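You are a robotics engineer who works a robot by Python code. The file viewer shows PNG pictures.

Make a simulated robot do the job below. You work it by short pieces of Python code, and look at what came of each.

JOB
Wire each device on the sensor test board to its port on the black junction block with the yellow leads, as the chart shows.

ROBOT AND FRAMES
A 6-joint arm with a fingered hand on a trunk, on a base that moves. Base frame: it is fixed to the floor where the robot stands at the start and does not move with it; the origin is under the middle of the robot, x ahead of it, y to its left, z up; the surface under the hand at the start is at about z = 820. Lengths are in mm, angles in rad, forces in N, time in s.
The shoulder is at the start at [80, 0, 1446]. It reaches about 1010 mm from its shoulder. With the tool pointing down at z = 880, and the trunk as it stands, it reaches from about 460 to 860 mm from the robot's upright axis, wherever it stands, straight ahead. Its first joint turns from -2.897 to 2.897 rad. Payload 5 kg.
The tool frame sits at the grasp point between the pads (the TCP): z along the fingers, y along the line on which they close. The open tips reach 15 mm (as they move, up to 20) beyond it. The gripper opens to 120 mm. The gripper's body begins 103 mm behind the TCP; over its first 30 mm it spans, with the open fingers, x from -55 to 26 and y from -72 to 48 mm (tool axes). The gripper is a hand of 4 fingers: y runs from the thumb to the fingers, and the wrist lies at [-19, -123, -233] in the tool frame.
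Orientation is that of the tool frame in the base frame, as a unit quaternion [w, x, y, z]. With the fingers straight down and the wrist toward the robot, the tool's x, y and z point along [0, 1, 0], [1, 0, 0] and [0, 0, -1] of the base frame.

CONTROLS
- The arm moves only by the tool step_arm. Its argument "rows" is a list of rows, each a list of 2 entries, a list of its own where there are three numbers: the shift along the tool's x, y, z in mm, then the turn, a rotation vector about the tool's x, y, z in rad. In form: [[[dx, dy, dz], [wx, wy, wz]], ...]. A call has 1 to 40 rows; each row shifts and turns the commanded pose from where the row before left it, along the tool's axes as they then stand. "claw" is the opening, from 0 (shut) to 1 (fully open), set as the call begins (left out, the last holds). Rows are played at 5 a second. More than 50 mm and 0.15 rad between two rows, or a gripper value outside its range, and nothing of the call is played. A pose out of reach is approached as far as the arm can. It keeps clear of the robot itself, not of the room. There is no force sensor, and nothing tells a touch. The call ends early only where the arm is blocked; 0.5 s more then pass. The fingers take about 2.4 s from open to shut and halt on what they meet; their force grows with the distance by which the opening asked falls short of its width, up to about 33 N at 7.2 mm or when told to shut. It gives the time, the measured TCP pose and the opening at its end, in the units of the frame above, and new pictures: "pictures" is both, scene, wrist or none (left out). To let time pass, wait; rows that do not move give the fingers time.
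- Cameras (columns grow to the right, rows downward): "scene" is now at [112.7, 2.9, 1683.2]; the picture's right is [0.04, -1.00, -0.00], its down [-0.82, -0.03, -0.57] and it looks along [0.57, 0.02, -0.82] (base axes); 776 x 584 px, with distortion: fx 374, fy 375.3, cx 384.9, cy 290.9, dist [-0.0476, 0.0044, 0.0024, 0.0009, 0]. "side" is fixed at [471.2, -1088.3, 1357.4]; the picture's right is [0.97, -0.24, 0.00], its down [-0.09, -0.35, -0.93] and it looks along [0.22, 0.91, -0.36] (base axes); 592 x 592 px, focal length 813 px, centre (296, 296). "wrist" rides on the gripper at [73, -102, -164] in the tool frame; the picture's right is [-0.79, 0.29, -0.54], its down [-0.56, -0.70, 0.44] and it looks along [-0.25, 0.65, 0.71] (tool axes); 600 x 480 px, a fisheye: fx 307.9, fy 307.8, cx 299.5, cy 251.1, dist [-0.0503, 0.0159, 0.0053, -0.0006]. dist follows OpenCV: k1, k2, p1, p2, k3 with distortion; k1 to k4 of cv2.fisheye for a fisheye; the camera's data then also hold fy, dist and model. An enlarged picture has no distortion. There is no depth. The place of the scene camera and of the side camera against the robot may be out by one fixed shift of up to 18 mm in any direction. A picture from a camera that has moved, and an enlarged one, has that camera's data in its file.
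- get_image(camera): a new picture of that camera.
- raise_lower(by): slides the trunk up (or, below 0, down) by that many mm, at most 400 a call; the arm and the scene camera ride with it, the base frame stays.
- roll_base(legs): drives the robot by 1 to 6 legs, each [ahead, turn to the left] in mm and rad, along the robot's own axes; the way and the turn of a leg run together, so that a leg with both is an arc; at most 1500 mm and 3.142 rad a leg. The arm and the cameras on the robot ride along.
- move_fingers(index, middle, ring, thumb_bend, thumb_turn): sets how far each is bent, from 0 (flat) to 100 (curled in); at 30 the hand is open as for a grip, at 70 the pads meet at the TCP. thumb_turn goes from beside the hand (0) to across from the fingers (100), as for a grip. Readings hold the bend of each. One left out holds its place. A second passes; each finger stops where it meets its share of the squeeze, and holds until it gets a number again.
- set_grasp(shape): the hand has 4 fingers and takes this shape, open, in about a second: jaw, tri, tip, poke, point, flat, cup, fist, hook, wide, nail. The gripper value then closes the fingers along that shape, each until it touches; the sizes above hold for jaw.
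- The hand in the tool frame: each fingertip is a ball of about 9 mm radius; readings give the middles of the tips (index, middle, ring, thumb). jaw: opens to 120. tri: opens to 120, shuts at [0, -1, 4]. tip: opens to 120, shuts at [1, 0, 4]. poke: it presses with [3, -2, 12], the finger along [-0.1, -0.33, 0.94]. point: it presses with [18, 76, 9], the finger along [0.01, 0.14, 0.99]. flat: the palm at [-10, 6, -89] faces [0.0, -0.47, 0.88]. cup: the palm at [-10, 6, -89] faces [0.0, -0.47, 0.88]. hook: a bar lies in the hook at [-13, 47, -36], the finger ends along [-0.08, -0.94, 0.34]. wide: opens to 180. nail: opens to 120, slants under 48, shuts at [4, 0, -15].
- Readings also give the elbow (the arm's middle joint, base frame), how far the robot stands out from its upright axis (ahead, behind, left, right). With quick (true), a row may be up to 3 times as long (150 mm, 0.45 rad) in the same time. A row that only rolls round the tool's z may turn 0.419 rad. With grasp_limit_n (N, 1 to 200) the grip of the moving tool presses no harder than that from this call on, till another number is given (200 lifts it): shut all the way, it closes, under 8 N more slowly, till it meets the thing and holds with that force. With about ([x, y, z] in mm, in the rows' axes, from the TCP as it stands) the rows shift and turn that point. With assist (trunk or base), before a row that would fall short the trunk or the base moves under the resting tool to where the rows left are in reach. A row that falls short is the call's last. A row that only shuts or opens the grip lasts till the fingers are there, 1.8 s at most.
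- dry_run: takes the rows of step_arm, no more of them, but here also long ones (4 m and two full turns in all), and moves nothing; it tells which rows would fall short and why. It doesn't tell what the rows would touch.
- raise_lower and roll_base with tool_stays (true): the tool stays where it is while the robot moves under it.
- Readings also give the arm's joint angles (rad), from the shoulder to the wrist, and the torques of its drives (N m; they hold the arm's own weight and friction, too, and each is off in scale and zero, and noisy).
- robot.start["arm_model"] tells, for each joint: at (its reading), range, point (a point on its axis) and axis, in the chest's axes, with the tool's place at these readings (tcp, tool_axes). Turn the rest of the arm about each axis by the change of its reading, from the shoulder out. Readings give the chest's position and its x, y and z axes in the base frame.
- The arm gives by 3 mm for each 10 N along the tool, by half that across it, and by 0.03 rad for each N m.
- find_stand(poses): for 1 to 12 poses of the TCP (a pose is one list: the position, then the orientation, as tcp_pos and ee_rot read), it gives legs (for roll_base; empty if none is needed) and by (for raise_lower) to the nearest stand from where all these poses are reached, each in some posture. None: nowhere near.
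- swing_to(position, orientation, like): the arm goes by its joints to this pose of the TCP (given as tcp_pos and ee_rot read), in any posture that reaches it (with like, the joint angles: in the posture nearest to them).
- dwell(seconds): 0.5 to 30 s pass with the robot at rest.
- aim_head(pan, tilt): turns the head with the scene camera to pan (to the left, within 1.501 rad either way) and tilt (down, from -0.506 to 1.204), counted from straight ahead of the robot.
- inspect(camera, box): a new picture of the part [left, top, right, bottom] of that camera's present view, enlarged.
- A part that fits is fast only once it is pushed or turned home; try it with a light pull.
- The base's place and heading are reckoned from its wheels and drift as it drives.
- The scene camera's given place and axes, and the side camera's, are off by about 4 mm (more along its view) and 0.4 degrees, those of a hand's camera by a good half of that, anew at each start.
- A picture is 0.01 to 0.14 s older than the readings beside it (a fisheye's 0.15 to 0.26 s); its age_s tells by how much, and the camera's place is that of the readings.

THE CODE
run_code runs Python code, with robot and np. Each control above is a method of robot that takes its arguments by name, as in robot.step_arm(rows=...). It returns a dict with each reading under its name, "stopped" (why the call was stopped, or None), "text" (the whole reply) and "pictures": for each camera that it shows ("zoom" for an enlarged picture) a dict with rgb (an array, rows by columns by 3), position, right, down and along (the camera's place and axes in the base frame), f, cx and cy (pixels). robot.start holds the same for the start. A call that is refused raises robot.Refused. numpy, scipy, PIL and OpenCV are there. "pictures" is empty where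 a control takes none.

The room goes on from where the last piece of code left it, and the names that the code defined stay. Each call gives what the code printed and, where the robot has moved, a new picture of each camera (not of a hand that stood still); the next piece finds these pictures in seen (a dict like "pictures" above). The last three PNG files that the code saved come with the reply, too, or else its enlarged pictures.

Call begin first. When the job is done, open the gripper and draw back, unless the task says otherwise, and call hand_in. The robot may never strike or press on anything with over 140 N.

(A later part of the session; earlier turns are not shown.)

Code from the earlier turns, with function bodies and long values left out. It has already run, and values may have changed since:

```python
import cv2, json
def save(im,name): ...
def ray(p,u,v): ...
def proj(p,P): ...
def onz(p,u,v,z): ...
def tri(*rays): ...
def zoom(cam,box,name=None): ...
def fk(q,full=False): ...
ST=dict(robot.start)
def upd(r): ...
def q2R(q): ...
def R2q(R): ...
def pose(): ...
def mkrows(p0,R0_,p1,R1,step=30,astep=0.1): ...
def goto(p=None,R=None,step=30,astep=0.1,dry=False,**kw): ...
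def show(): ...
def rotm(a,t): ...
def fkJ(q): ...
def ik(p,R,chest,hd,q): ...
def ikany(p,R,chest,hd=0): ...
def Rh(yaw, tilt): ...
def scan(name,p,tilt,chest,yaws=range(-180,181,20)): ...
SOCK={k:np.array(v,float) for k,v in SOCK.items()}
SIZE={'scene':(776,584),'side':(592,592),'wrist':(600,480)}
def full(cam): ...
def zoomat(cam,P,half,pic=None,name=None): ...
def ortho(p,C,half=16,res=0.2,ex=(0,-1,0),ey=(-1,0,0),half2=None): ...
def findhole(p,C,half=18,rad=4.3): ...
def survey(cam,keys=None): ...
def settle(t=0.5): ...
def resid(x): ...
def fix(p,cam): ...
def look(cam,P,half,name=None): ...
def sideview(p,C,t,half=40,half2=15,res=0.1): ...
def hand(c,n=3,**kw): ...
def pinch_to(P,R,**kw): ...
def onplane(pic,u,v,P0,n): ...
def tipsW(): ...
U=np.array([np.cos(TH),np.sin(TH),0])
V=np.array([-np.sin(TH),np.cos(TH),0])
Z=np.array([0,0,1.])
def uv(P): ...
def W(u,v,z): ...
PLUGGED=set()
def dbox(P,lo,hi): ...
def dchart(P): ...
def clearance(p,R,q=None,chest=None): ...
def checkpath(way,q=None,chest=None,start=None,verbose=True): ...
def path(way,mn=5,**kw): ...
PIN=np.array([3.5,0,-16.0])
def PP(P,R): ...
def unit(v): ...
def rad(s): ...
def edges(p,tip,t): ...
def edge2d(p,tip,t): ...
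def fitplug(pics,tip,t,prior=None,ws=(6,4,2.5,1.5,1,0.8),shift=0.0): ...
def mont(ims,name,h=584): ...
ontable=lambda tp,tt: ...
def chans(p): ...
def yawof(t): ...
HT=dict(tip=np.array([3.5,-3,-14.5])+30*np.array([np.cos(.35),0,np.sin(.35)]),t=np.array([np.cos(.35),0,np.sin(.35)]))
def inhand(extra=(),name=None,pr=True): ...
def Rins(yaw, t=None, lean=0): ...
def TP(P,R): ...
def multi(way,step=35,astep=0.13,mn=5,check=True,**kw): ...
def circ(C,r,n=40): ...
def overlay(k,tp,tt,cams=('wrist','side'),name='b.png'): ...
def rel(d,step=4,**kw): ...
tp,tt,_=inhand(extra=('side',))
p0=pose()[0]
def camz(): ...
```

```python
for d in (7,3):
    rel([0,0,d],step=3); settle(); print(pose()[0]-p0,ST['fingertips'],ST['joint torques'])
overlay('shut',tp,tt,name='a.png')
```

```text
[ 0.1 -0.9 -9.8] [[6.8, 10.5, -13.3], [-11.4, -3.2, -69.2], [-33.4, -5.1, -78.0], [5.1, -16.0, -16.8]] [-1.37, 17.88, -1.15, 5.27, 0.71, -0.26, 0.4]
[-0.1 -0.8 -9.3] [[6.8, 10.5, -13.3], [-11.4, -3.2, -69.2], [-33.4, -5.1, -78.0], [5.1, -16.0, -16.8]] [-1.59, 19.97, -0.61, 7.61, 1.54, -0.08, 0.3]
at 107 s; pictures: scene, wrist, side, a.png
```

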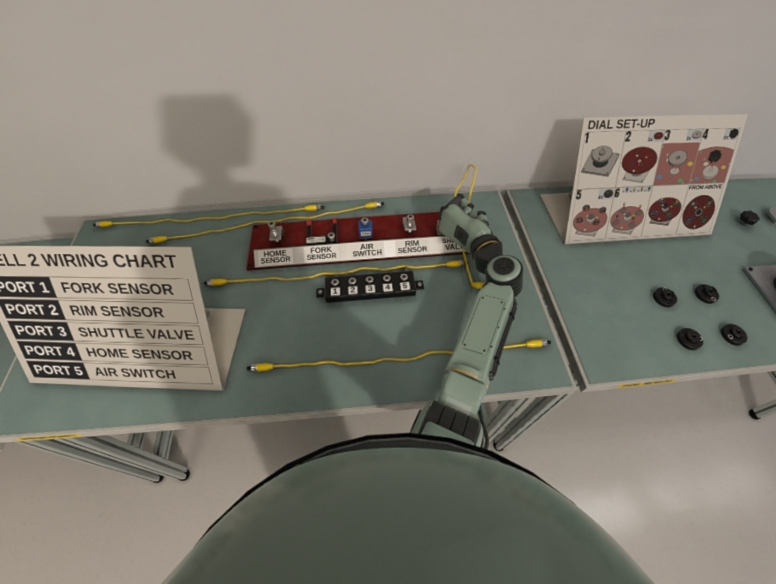

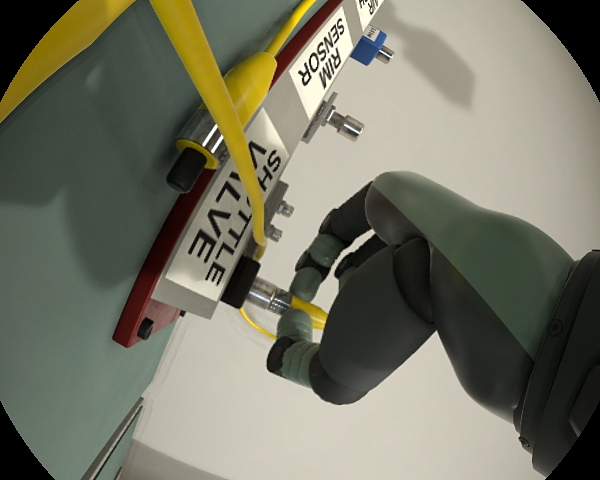

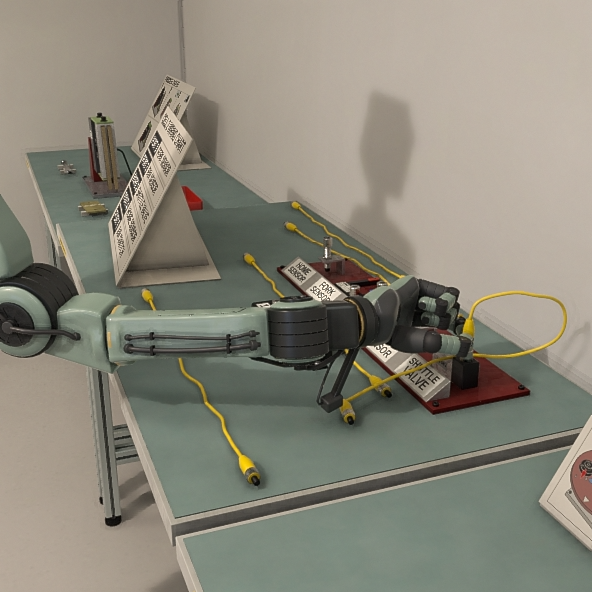

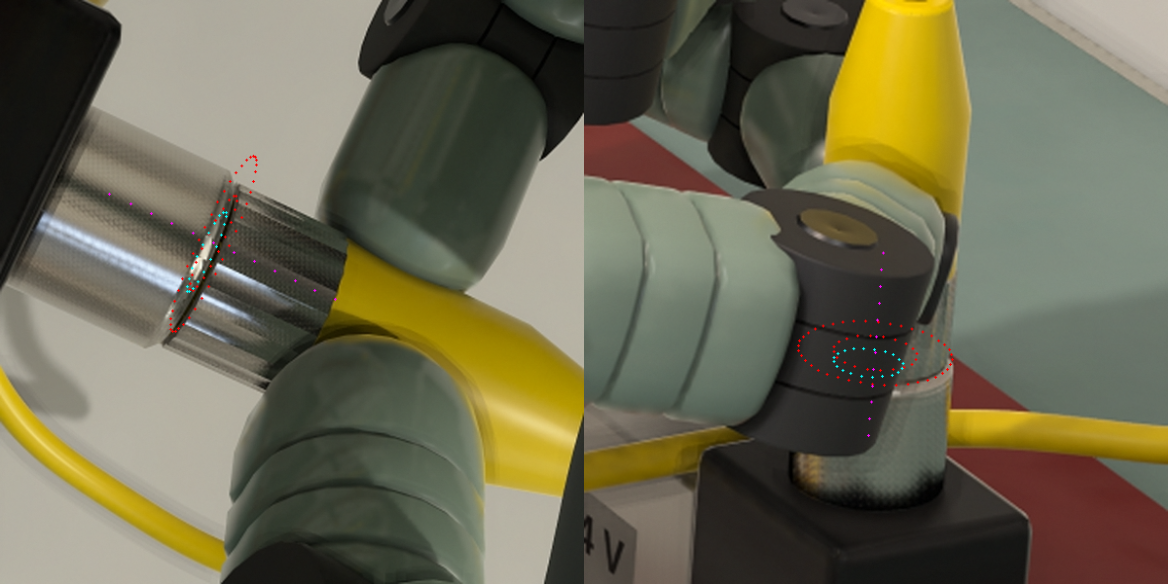

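```python
rel([0,0,3],step=3); settle(); print(pose()[0]-p0,ST['joint torques']); overlay('shut',tp,tt,name='a.png')
rel([0,0,-4],step=3); hand(0.25,n=3); print(pose()[0]-p0,ST['joint torques'],ST['opening'])
p,R=pose(); PLUGGED.add('shut')
goto(p-45*R[:,2]+[0,0,10],R,step=12); settle()
p,R=pose(); multi([(p+[-40,10,130],R)]); settle(); show()
z=look('side',SOCK['shut']+[0,0,20],40,'b.png')
```

```text
[ 0.5  0.4 -7.1] [-2.06, 23.43, -1.08, 9.94, 2.15, 0.01, 0.2]
[-0.6 -0.7 -9.9] [0.05, 22.95, -1.15, 8.9, 1.65, 0.38, 0.08] 30.5
clear [('cam', 'table', 43), ('knuck', 'sshut', 52), ('knuck', 'shutb', 63), ('knuck', 'srim', 73)] q [ 0.43  0.27  0.    1.91  0.93 -0.98 -2.15]
t 114.2 tcp [ 874.9 -148.2 1046.7] z [ 0.93 -0.33 -0.16] y [0.34 0.94 0.06] open 30.7 bend [71.0, 93.0, 95.0, 48.0, 100.0] 
 q [0.429, 0.272, 0.0, 1.904, 0.932, -0.984, -2.149] tips [[3.7, 24.0, -14.8], [-10.6, -4.9, -55.2], [-32.3, -7.6, -66.1], [3.0, -25.0, -17.0]] 
 base [131.2, 1.8, -0.004] chest [131.0, -0.7, 1316.8] elbow [346.1, -61.2, 934.6]
at 114 s; pictures: scene, wrist, side, a.png, b.png
```

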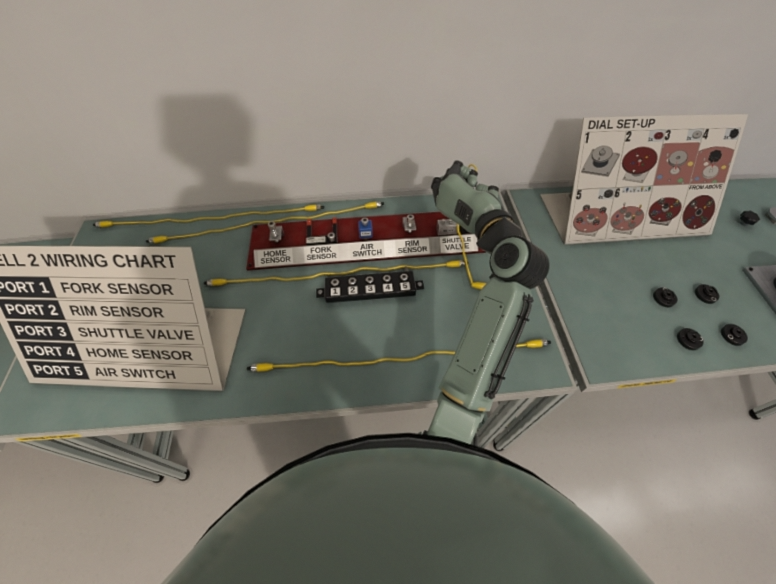

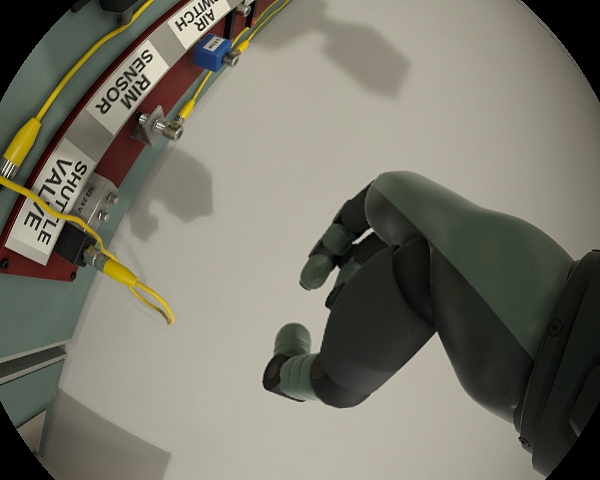

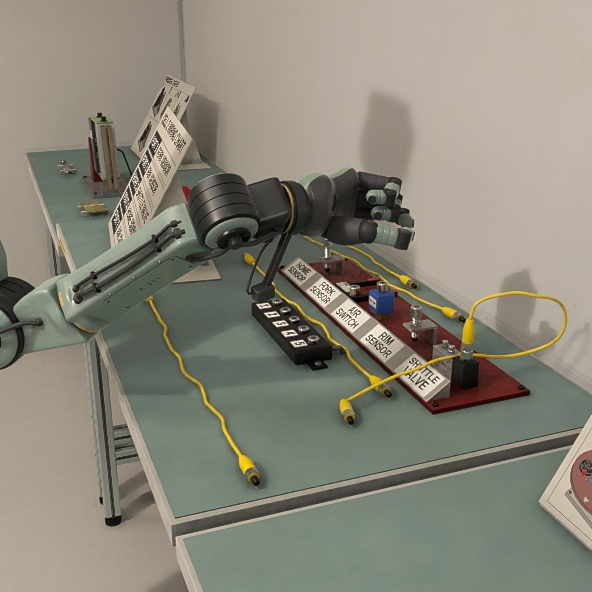

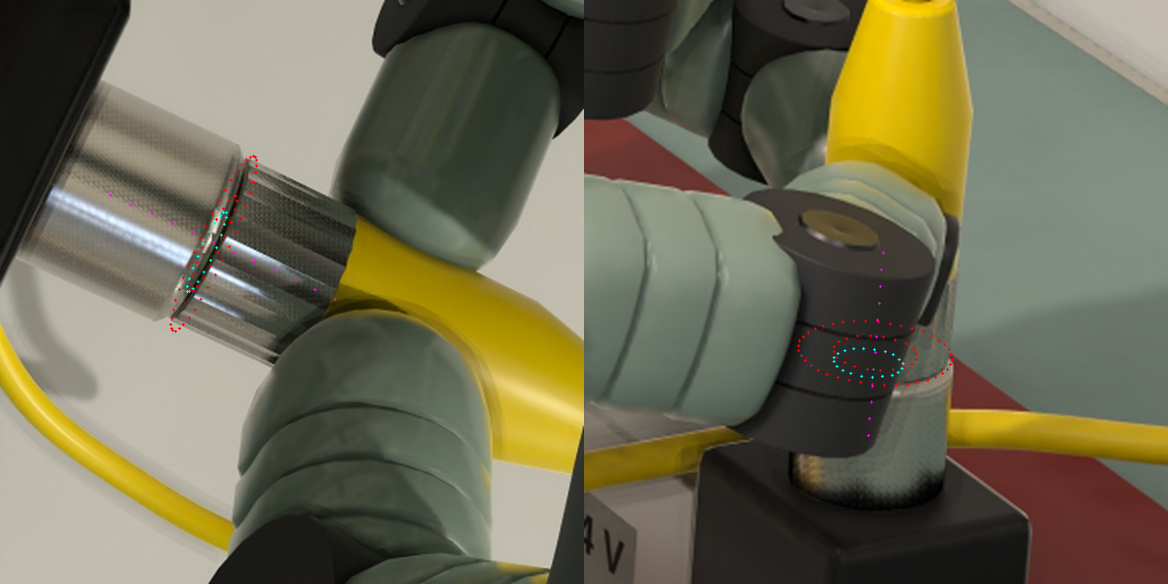

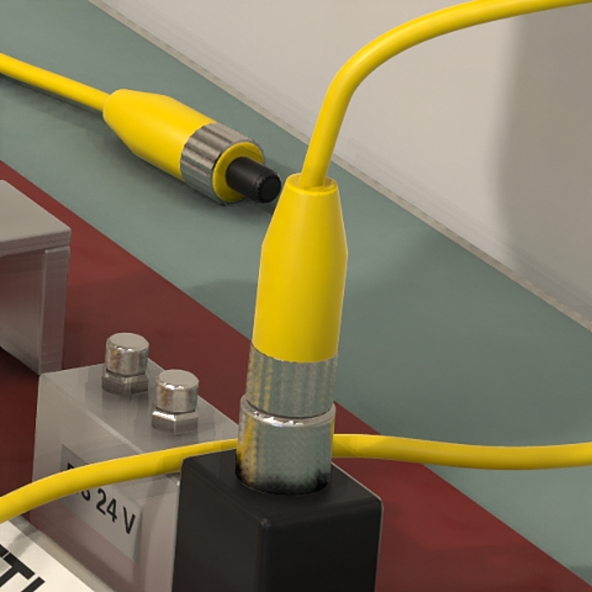

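```python
def topmap(name='a.png',cams=('scene',),z=826):
    ims=[]
    for cam in cams:
        pic=fix(full(cam),cam)
        uvs=proj(pic,[W(u,v,z) for u in(480,1080) for v in(-460,620)]); w,h=SIZE[cam]
        box=[max(0,uvs[:,0].min()),max(0,uvs[:,1].min()-20),min(w,uvs[:,0].max()),min(h,uvs[:,1].max())]
        mid=(box[0]+box[2])/2
        im=None
        for b in ([box[0],box[1],mid+10,box[3]],[mid-10,box[1],box[2],box[3]]):
            zz=fix(zoom(cam,b),cam); o,_=ortho(zz,W(780,80,z),540,0.75,-V,-U,310)
            if im is None: im=o
            else:
                m=(cv2.erode((o.sum(2)>0).astype(np.uint8),np.ones((5,5)))>0); im[m]=o[m]
        im=im.copy()
        for v in range(-400,601,100):
            x=int((620-v)/0.75); cv2.line(im,(x,0),(x,10),(0,0,255),1); cv2.putText(im,str(v),(x-12,24),0,0.45,(0,0,255),1)
            for u in range(500,1001,100): cv2.drawMarker(im,(x,int((1090-u)/0.75)),(0,255,255),0,7,1)
        for u in range(500,1001,100): cv2.putText(im,str(u),(2,int((1090-u)/0.75)+4),0,0.45,(0,0,255),1)
        ims.append(im)
    save(np.vstack(ims),name)
def findplug(tip,t,cam='scene',name=None):
    z=look(cam,np.array(tip)-25*unit(t),{'scene':30,'wrist':60,'side':45}[cam])
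    tp,tt,info,ims=fitplug([z],tip,t,ontable,ws=(14,9,6,4,2.5,1.5,1,0.8))
    print('plug',cam,'tip uv',uv(tp),'yaw %.1f'%yawof(tt),info)
    if name: mont(ims,name)
    return tp,tt,ims
topmap('a.png')
tpA,ttA,_=findplug([541,303,827.8],V,name='b.png')
Rg=Rh(yawof(ttA),26); G=tpA-32*ttA
way=[PP(W(720,-100,1030),Rh(30,-20)),PP(G+[0,-20,100],Rg),PP(G+[0,0,15],Rg)]
checkpath(way)
p0,Rc=pose(); rows=[]
for p1,R1 in way: rows+=mkrows(p0,Rc,p1,R1,40,0.14); p0,Rc=p1,R1
print(robot.dry_run(rows=rows)['text'])
```

```text
plug scene tip uv [577.8  232.28 827.8 ] yaw 7.3 [80]
clear [('knuck', 'table', 11), ('palm', 'table', 47), ('knuck', 'chart', 52), ('palm', 'chart', 78)] q [-0.55 -0.22  0.    2.25  0.08 -1.27  0.58]
every row is in reach
fingertips at the last pose, as now bent (base frame): [[571.0, 274.0, 841.0], [546.0, 239.0, 870.0], [546.0, 215.0, 871.0], [523.0, 266.0, 842.0]]
at 114 s; pictures: scene, wrist, side, a.png, b.png
```

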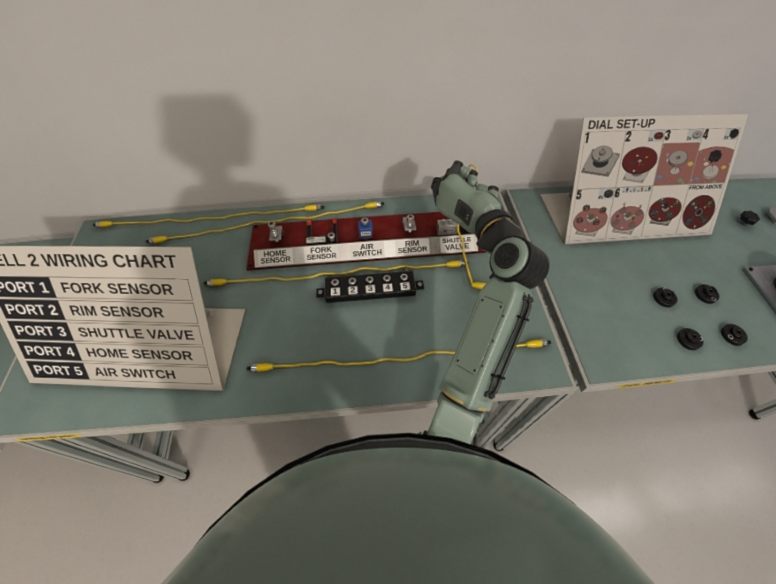

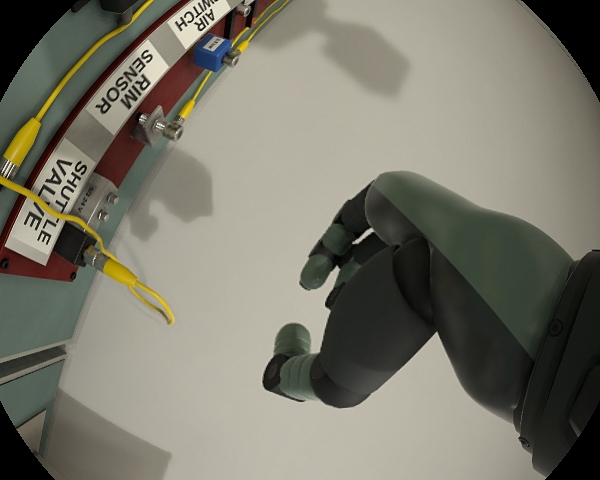

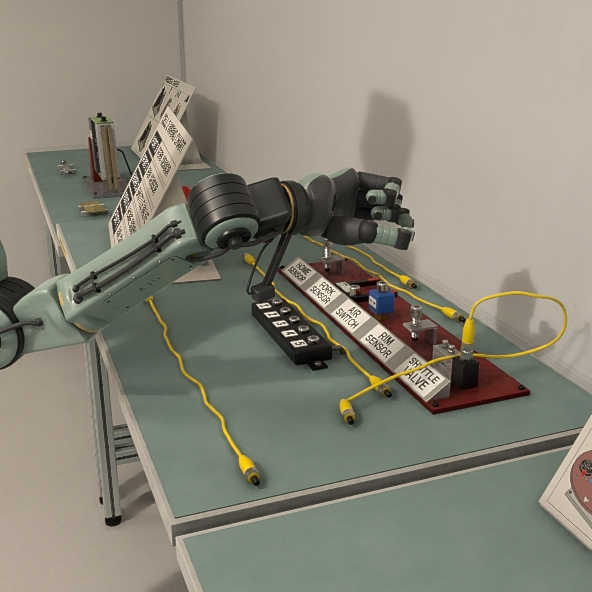

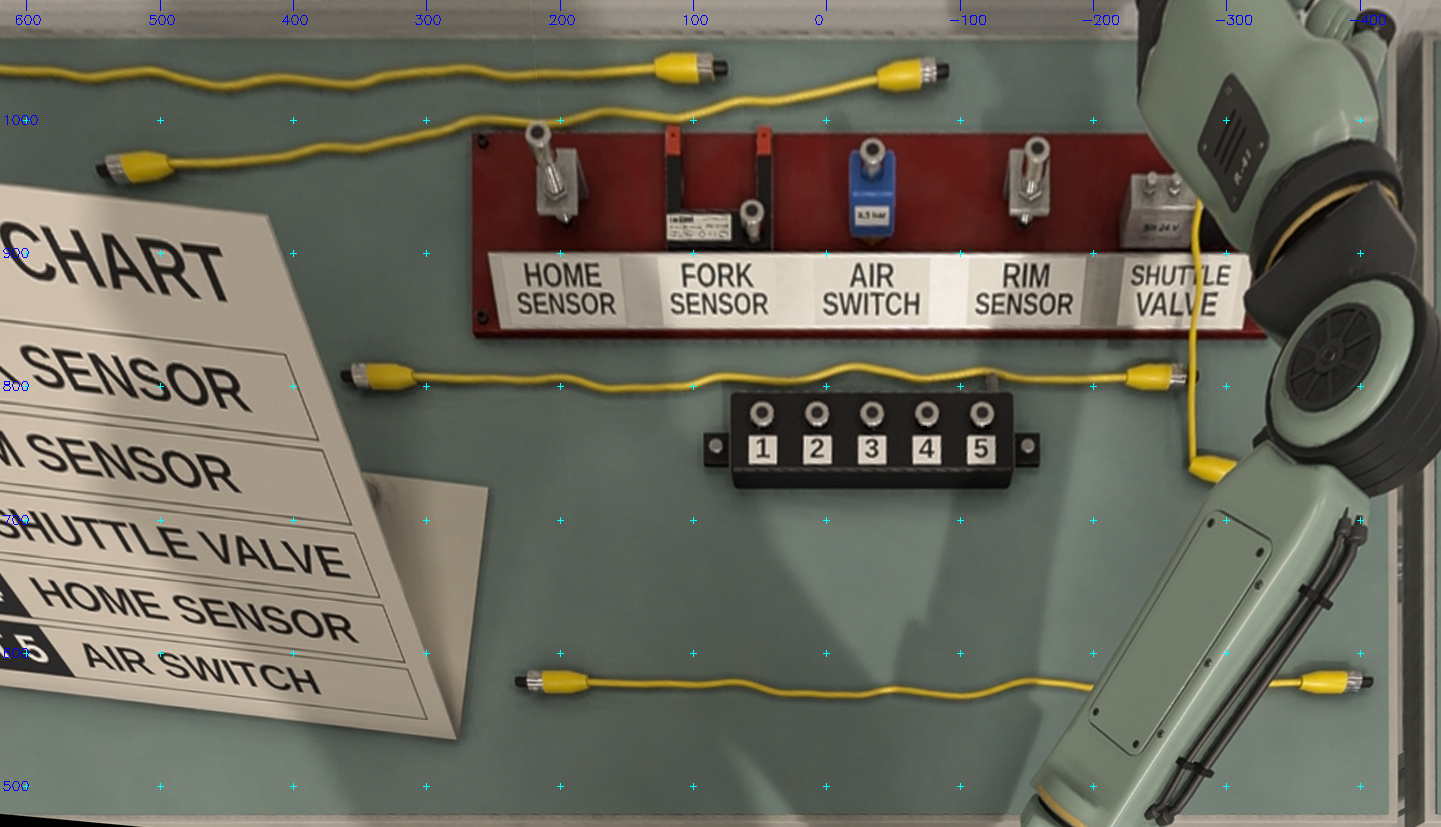

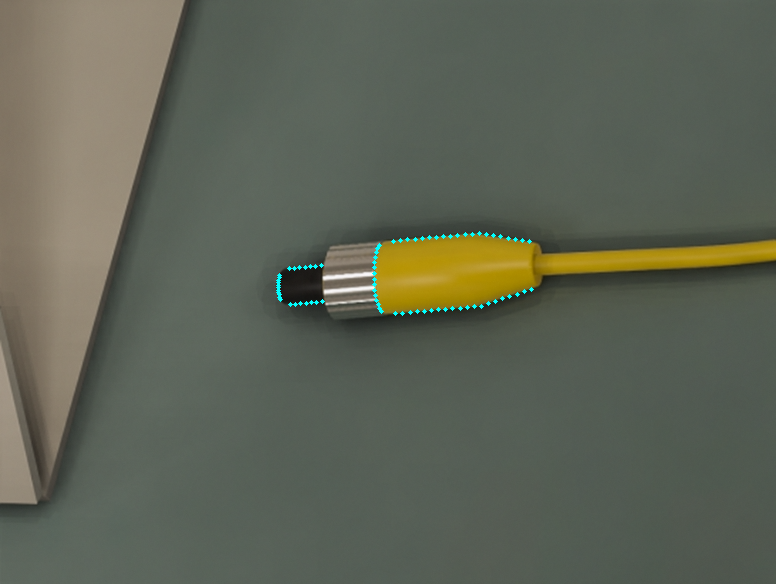

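```python
def pregrasp(tp,tt,tilt=26,s=33,via=(),name='a.png',mn=5):
    global PK
    Rg=Rh(yawof(tt),tilt); G=tp-s*tt
    multi(list(via)+[PP(G+[0,0,90],Rg),PP(G+[0,0,16],Rg)],claw=0.22,mn=mn); settle()
    tp,tt,ims=findplug(tp,tt,'wrist',name)
    PK=dict(tp=tp,tt=tt,tilt=tilt,s=s)
def grasp(name='b.png',lift=30,dz=1.8):
    tp,tt,tilt,s=PK['tp'],PK['tt'],PK['tilt'],PK['s']
    Rg=Rh(yawof(tt),tilt); G=tp-s*tt-0.0*Rg[:,1]
    pinch_to(G+2.0*Rg[:,1]+[0,0,7],Rg,step=5); settle()
    pinch_to(G+2.0*Rg[:,1]+[0,0,dz],Rg,step=3); settle(); a,b=tipsW(); print('down: tips z %.1f %.1f'%(a[2],b[2]),ST['fingertips'],ST['joint torques'])
    hand(0.0,n=3,grasp_limit_n=6); a,b=tipsW(); print('shut: tips z %.1f %.1f'%(a[2],b[2]),ST['opening'])
    p,R=pose(); HT['t']=R.T@tt; HT['tip']=PIN+[0,-2.5,1.5]+s*HT['t']
    ims=inhand()[2]
    if lift:
        rel([0,0,lift],step=8,claw=0.0,grasp_limit_n=14); settle(); ims+=inhand()[2]
    mont(ims,name,480)
pregrasp(tpA,ttA,via=[PP(W(720,-100,1030),Rh(30,-20))])
grasp()
```

```text
clear [('knuck', 'table', 12), ('palm', 'table', 48), ('knuck', 'chart', 53), ('palm', 'chart', 79)] q [-0.55 -0.22  0.    2.26  0.08 -1.27  0.58]
plug wrist tip uv [576.97 233.5  827.8 ] yaw 7.0 [59]
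down: tips z 828.4 829.4 [[3.7, 22.7, -14.5], [-10.8, -3.7, -55.7], [-33.5, -7.9, -65.3], [2.6, -22.5, -16.5]] [0.12, 6.45, -0.99, 6.95, 0.38, 0.8, -0.1]
shut: tips z 829.5 831.5 9.3
inhand tip [32.52 -5.12  0.76] tilt xz 24.7 xy -3.6 s 31.7 t [-0.18  0.98  0.03] [58] open 9.3
inhand tip [34.63 -7.81 -1.18] tilt xz 21.3 xy -6.7 s 34.0 t [-0.23  0.97  0.08] [58] open 6.9
at 126 s; pictures: scene, wrist, side, a.png, b.png
```

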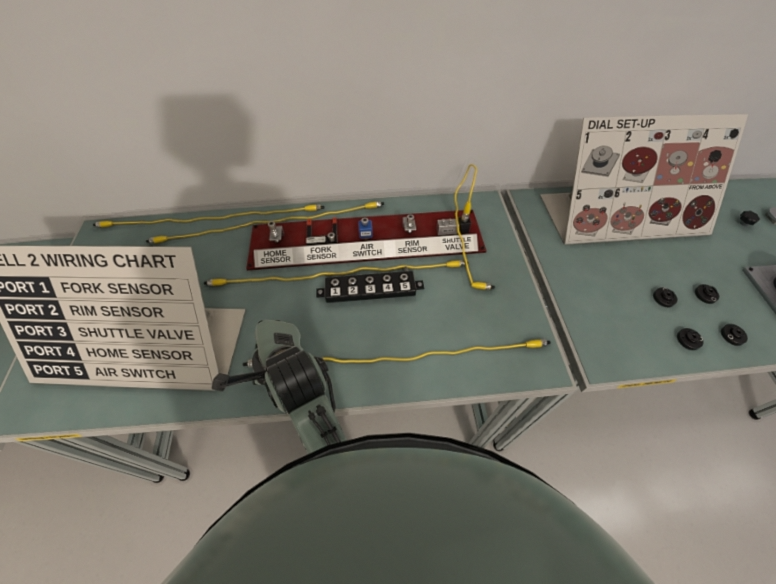

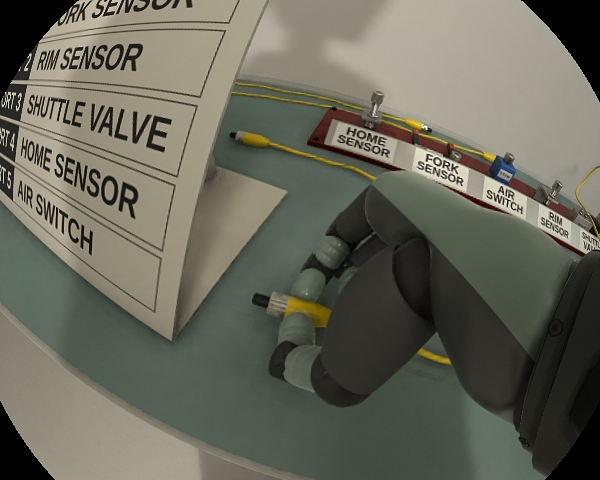

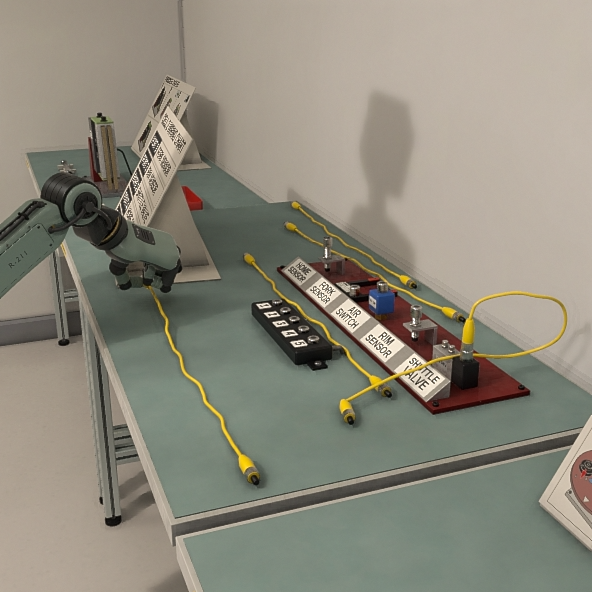

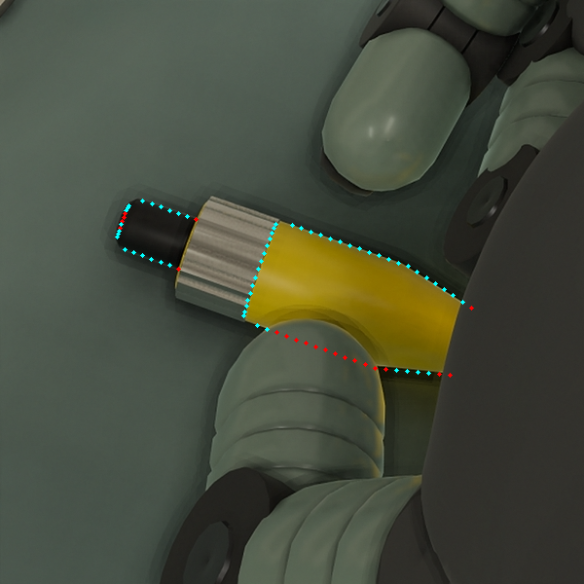

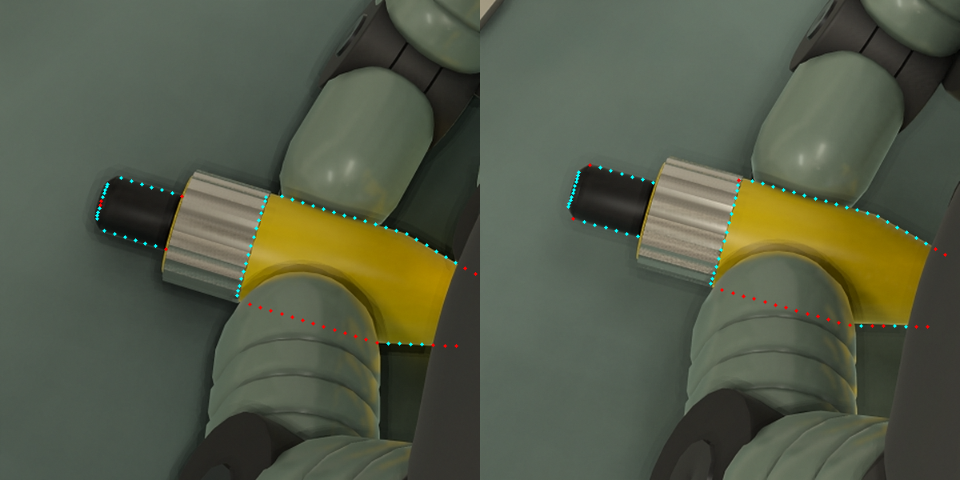

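```python
def hover(k,yaw,via=(),lean=0,cams=('side',),h0=45):
    global HV
    Ri=Rins(yaw,lean=lean-1.5)
    multi(list(via)+[TP(SOCK[k]+[0,0,h0],Ri),TP(SOCK[k]+[0,0,13],Ri)]); settle()
    tp,tt,_=inhand(extra=cams); print('off',tp-SOCK[k])
    Ri=Rins(yaw,lean=lean); HV=dict(k=k,yaw=yaw,lean=lean,cams=cams)
    multi([TP(SOCK[k]+[0,0,3.5],Ri)],mn=-6); settle(); peek()
def peek():
    k=HV['k']; tp,tt,_=inhand(extra=HV['cams'],name='a.png'); print('off',tp-SOCK[k],'cam',uv(camz()),ST['joint torques']); overlay(k,tp,tt,cams=('wrist',)+tuple(HV['cams']))
hover('rim',80,via=[PP(W(750,110,1000),Rh(45,-15)),PP(W(880,-30,1020),Rh(70,-55))])
```

```text
clear [('knuck', 'table', 40), ('knuck', 'srim', 44), ('knuck', 'chart', 55), ('cam', 'block', 62)] q [ 0.24  0.35  0.    1.54  1.03 -0.92 -2.24]
inhand tip [33.41 -4.94 -1.66] tilt xz 21.6 xy -3.3 s 31.3 t [ 0.04  0.05 -1.  ] [30, 21] open 6.1
off [ 0.94 -0.02 16.53]
clear [('knuck', 'srim', 38), ('knuck', 'shutb', 55), ('knuck', 'sair', 56), ('knuck', 'rimb', 57)] q [ 0.23  0.36  0.    1.54  0.96 -0.95 -2.22]
inhand tip [31.24 -3.76 -0.89] tilt xz 23.6 xy -0.4 s 29.6 t [ 0.04  0.05 -1.  ] [40, 34] open 6.1
off [0.91 1.94 4.03] cam [ 719.2  -191.8   909.15] [0.26, 22.34, -0.8, 9.19, 1.63, 1.19, 0.15]
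at 132 s; pictures: scene, wrist, side, a.png, b.png
```

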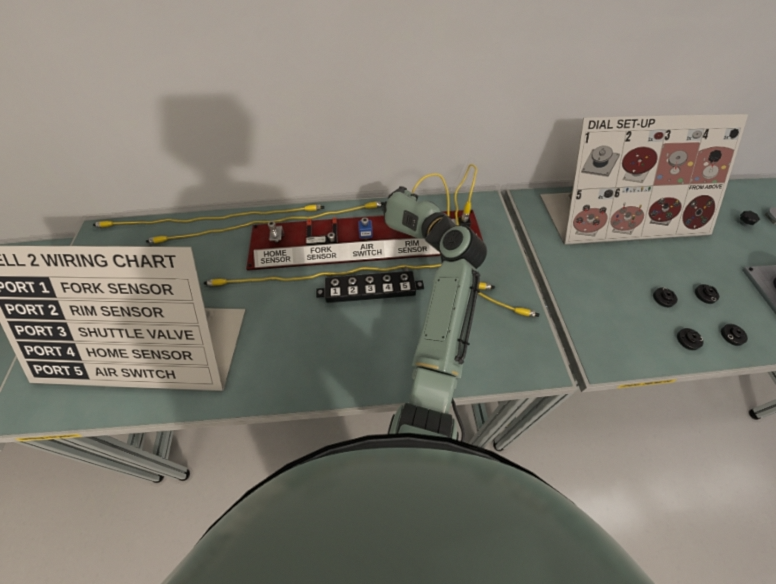

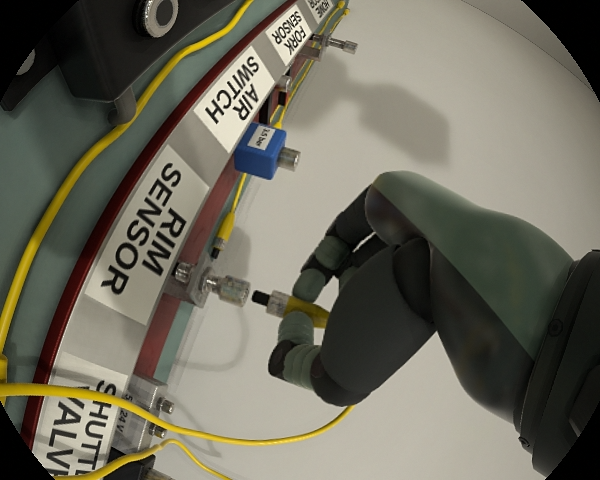

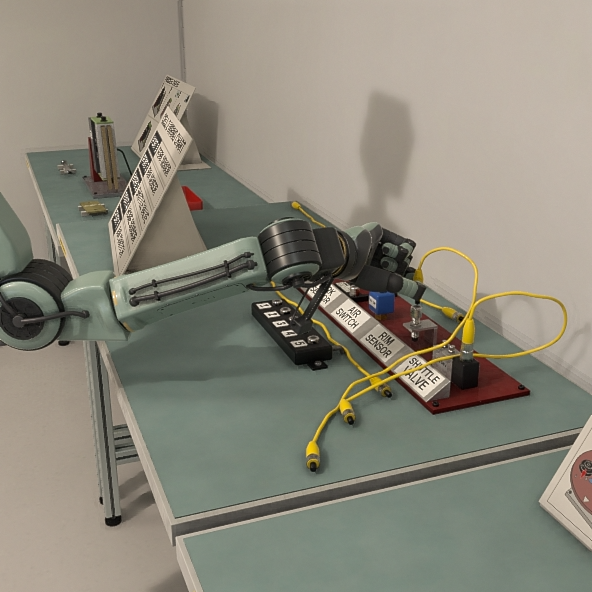

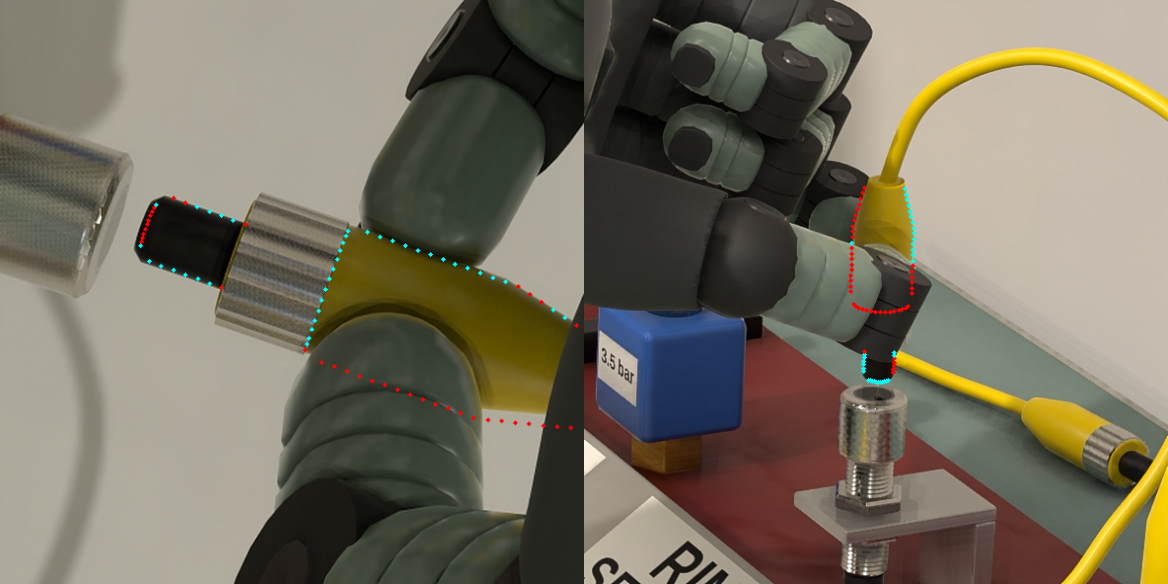

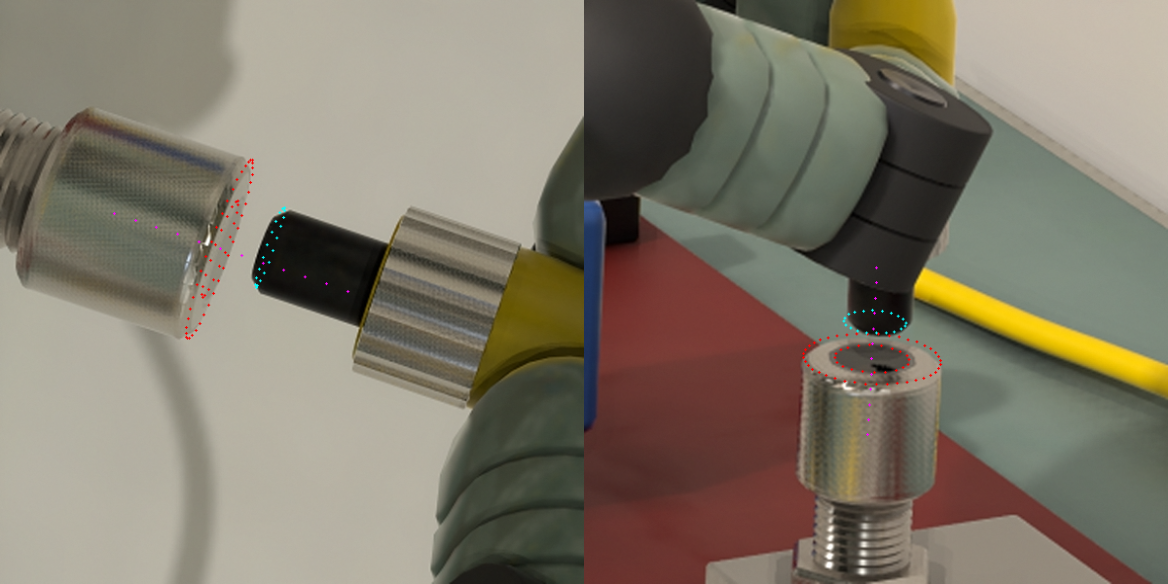

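```python
def lateral(k,cam,htip):
    z=look(cam,SOCK[k]+[0,0,6],{'wrist':40,'side':24,'scene':25}[cam]); d=SOCK[k]-z['position']; el=np.arctan2(-d[2],np.hypot(d[0],d[1])); d[2]=0; d=unit(d); r=np.cross(d,Z)
    im,_=ortho(z,SOCK[k]+[0,0,8],18,0.1,r,-Z,24); im=im.copy()   # col = (lat+18)*10, row = (32-h)*10
    f=cv2.GaussianBlur(im.astype(np.float32),(0,0),1.0); xs=np.arange(361)/10-18
    def band(h0,h1): return f[int((32-h1)*10):int((32-h0)*10)]
    def pair(score_l,score_r,w0,w1,cm=4):
        best=(-1e9,0,0)
        for w in range(int(w0*10),int(w1*10)+1):
            i=np.arange(int(180-cm*10-w/2),int(180+cm*10-w/2)); s=score_l[i]+score_r[i+w]; j=s.argmax()
            if s[j]>best[0]: best=(s[j],(i[j]+w/2)/10-18,w/10)
        return best
    g=np.log(band(htip+1.2,htip+3.2).mean(2)+12); g=np.gradient(g,axis=1).mean(0); _,pc,pw=pair(np.clip(-g,0,None)**.5,np.clip(g,0,None)**.5,7.2,8.0)
    if cam=='wrist':
        b=np.log(band(-4.5,-1.5)+15); g=np.linalg.norm(np.gradient(b,axis=1).mean(0),axis=1)**.5; _,sc,sw=pair(g,g,16.2,17.2,2.5)
    else:
        P,s,_=findhole(z,SOCK[k],12); sc=(P-SOCK[k])@r; sw=16.7
        if s<0.45 or abs(sc)>1.2: sc=0.0
    for c,w,h0,h1,col in[(pc,pw,htip,htip+5,(0,255,255)),(sc,sw,-6,0,(255,0,0))]:
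        for x in(c-w/2,c+w/2,c): cv2.line(im,(int(round((x+18)*10)),int((32-h1)*10)),(int(round((x+18)*10)),int((32-h0)*10)),col,1)
    cv2.putText(im,f'{cam} pin {pc:.1f} sock {sc:.1f}',(4,16),0,0.55,(0,255,0),1)
    return r,pc-sc,im
def offset(name='b.png',htip=None):
    k=HV['k']; p,R=pose(); htip=(p+R@HT['tip']-SOCK[k])[2] if htip is None else htip
    L=[lateral(k,c,htip) for c in('wrist',)+tuple(HV['cams'])]
    A=np.array([l[0][:2] for l in L]); b=np.array([l[1] for l in L]); o=np.linalg.solve(A.T@A+0.02*np.eye(2),A.T@b)
    print('lateral',b,'offset',o,'h %.1f'%htip); HV['o']=np.r_[o,0]; HV['h']=htip
    if name: mont([l[2] for l in L],name,481)
    return np.r_[o,0]
o=offset('a.png'); rel(-o); settle(); o=offset('b.png')
```

```text
lateral [-1.45  0.6 ] offset [1.43 2.  ] h 4.0
lateral [-0.35 -0.03] offset [0.14 0.41] h 3.7
at 133 s; pictures: scene, wrist, side, a.png, b.png
```

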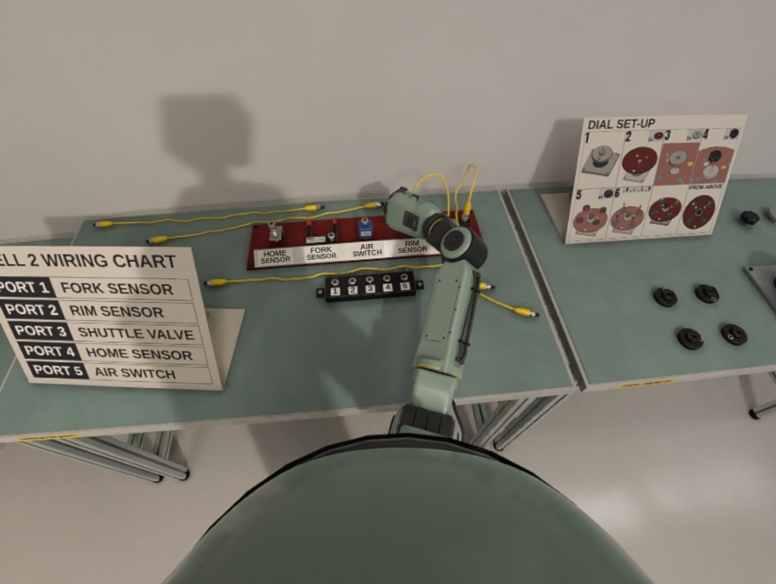

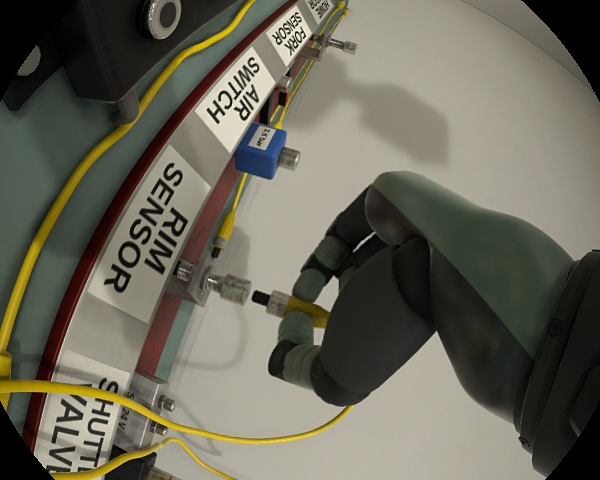

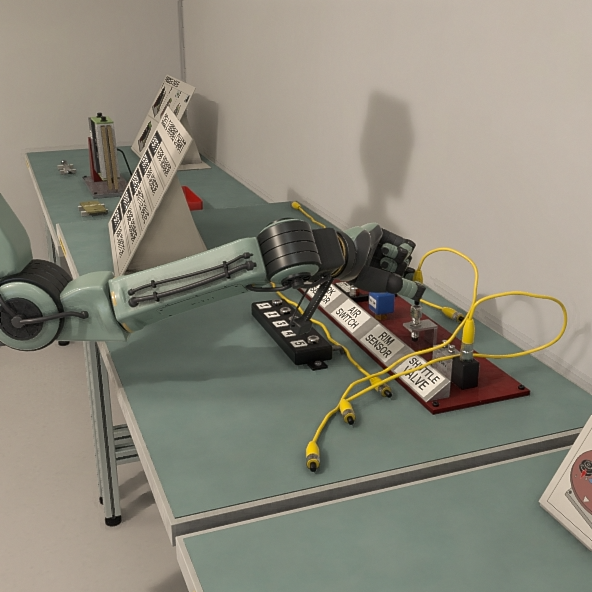

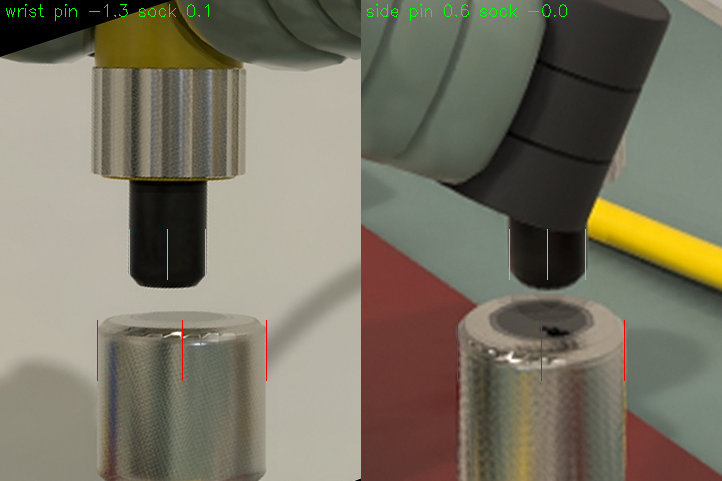

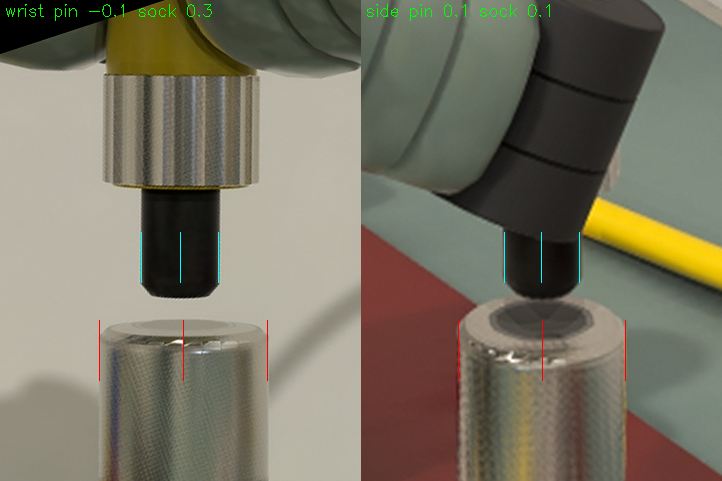

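```python
def rect(cams=None):
    k=HV['k']; ims=[]
    for cam in cams or ('wrist',)+tuple(HV['cams']):
        z=look(cam,SOCK[k]+[0,0,8],{'wrist':45,'side':24,'scene':25}[cam]); d=SOCK[k]-z['position']; d[2]=0; r=np.cross(unit(d),Z)
        ims.append(ortho(z,SOCK[k]+[0,0,10],15,0.12,r,-Z,24)[0])
    return ims
def down(d,step=3,**kw):
    rel([0,0,-d],step=step,**kw); settle(); HV['cmd']=HV.get('cmd',0)+d
    print('cmd %.0f moved'%HV['cmd'],pose()[0]-HV['p0'],'tq',ST['joint torques'][1],ST['joint torques'][3],'camz %.0f'%camz()[2]); return rect()
def enter():
    HV['p0']=pose()[0]; HV['cmd']=0; HV['tq']=ST['joint torques']; print('tq0',ST['joint torques'][1],ST['joint torques'][3]); return down(HV['h']+4.5)
ims=enter(); ims+=down(6,claw=0.0,grasp_limit_n=22); ims+=down(6); mont(ims,'a.png',401)
```

```text
tq0 22.09 9.7
cmd 8 moved [-0.2  0.3 -6.1] tq 19.54 7.55 camz 903
cmd 14 moved [ 0.4  0.6 -9.1] tq 16.03 4.61 camz 899
cmd 20 moved [ -0.6  -0.4 -14.6] tq 16.32 4.84 camz 894
at 138 s; pictures: scene, wrist, side, a.png
```

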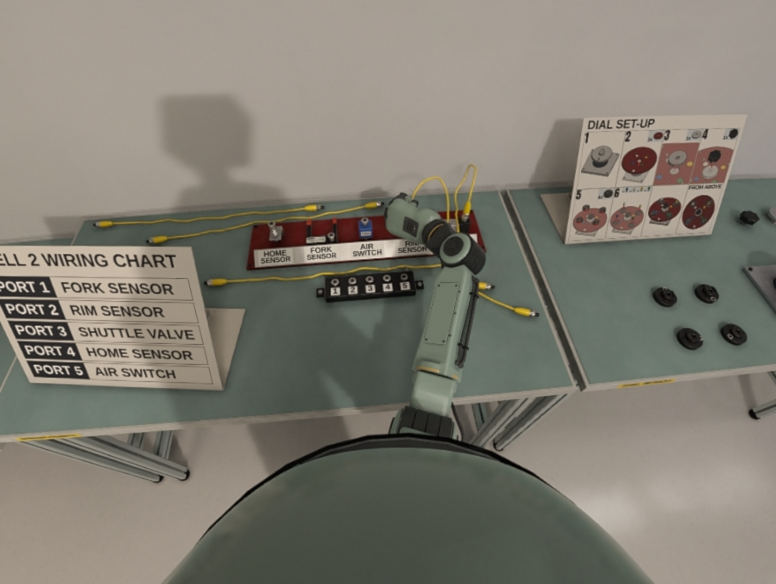

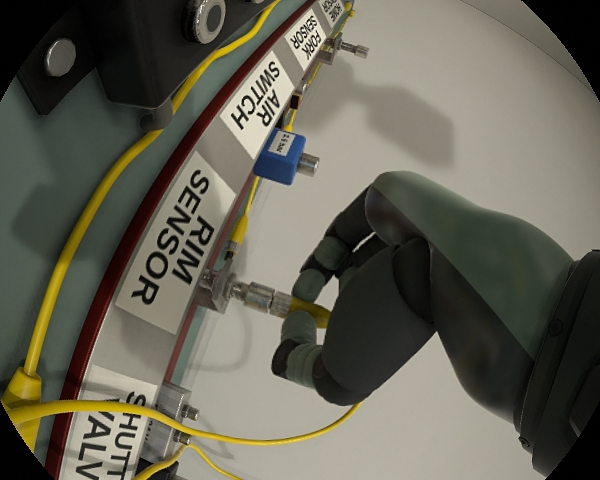

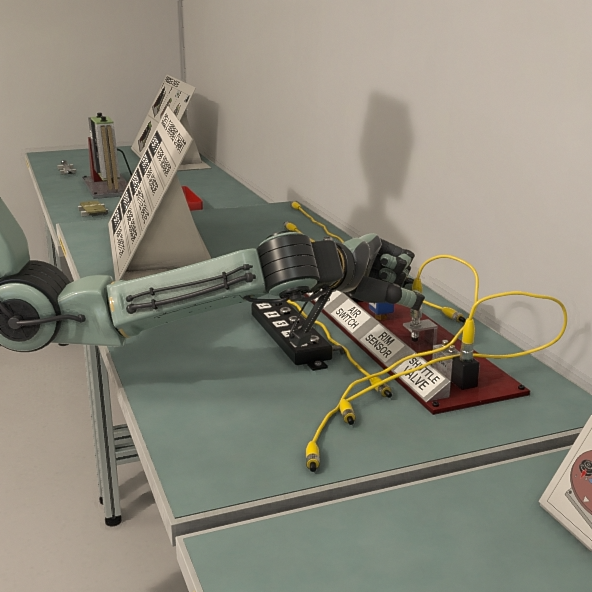

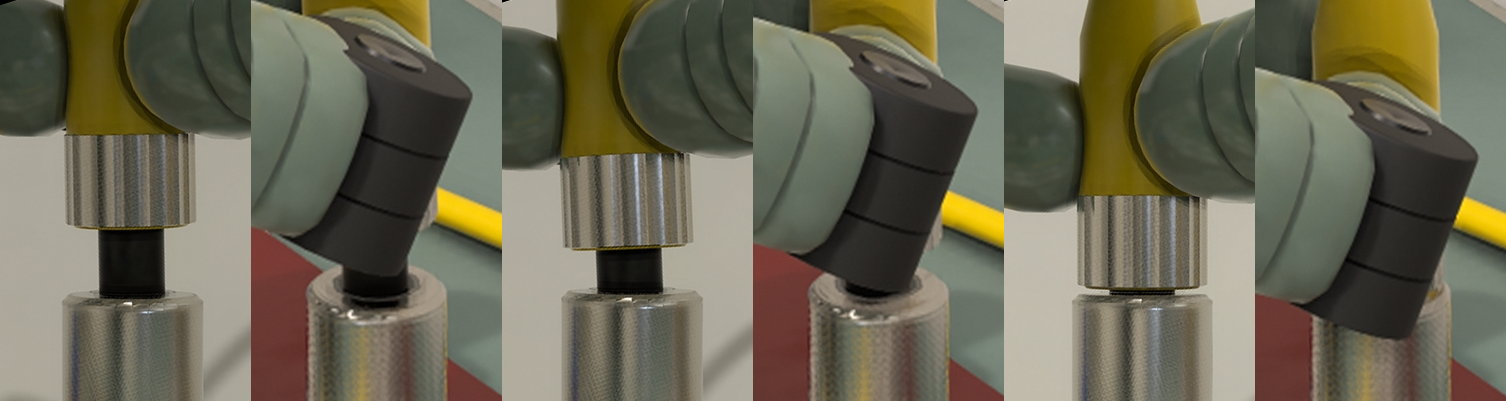

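```python
ims=down(4,step=2)
def pulltest(up=None):
    over=HV['cmd']+(pose()[0]-HV['p0'])[2]
    return down(-(over+3.0) if up is None else -up)
ims+=pulltest(); mont(ims,'a.png',401)
```

```text
cmd 24 moved [ -0.4  -0.8 -15. ] tq 11.97 1.22 camz 892
cmd 12 moved [ -0.7  -0.4 -13.2] tq 24.26 11.15 camz 896
at 141 s; pictures: scene, wrist, side, a.png
```

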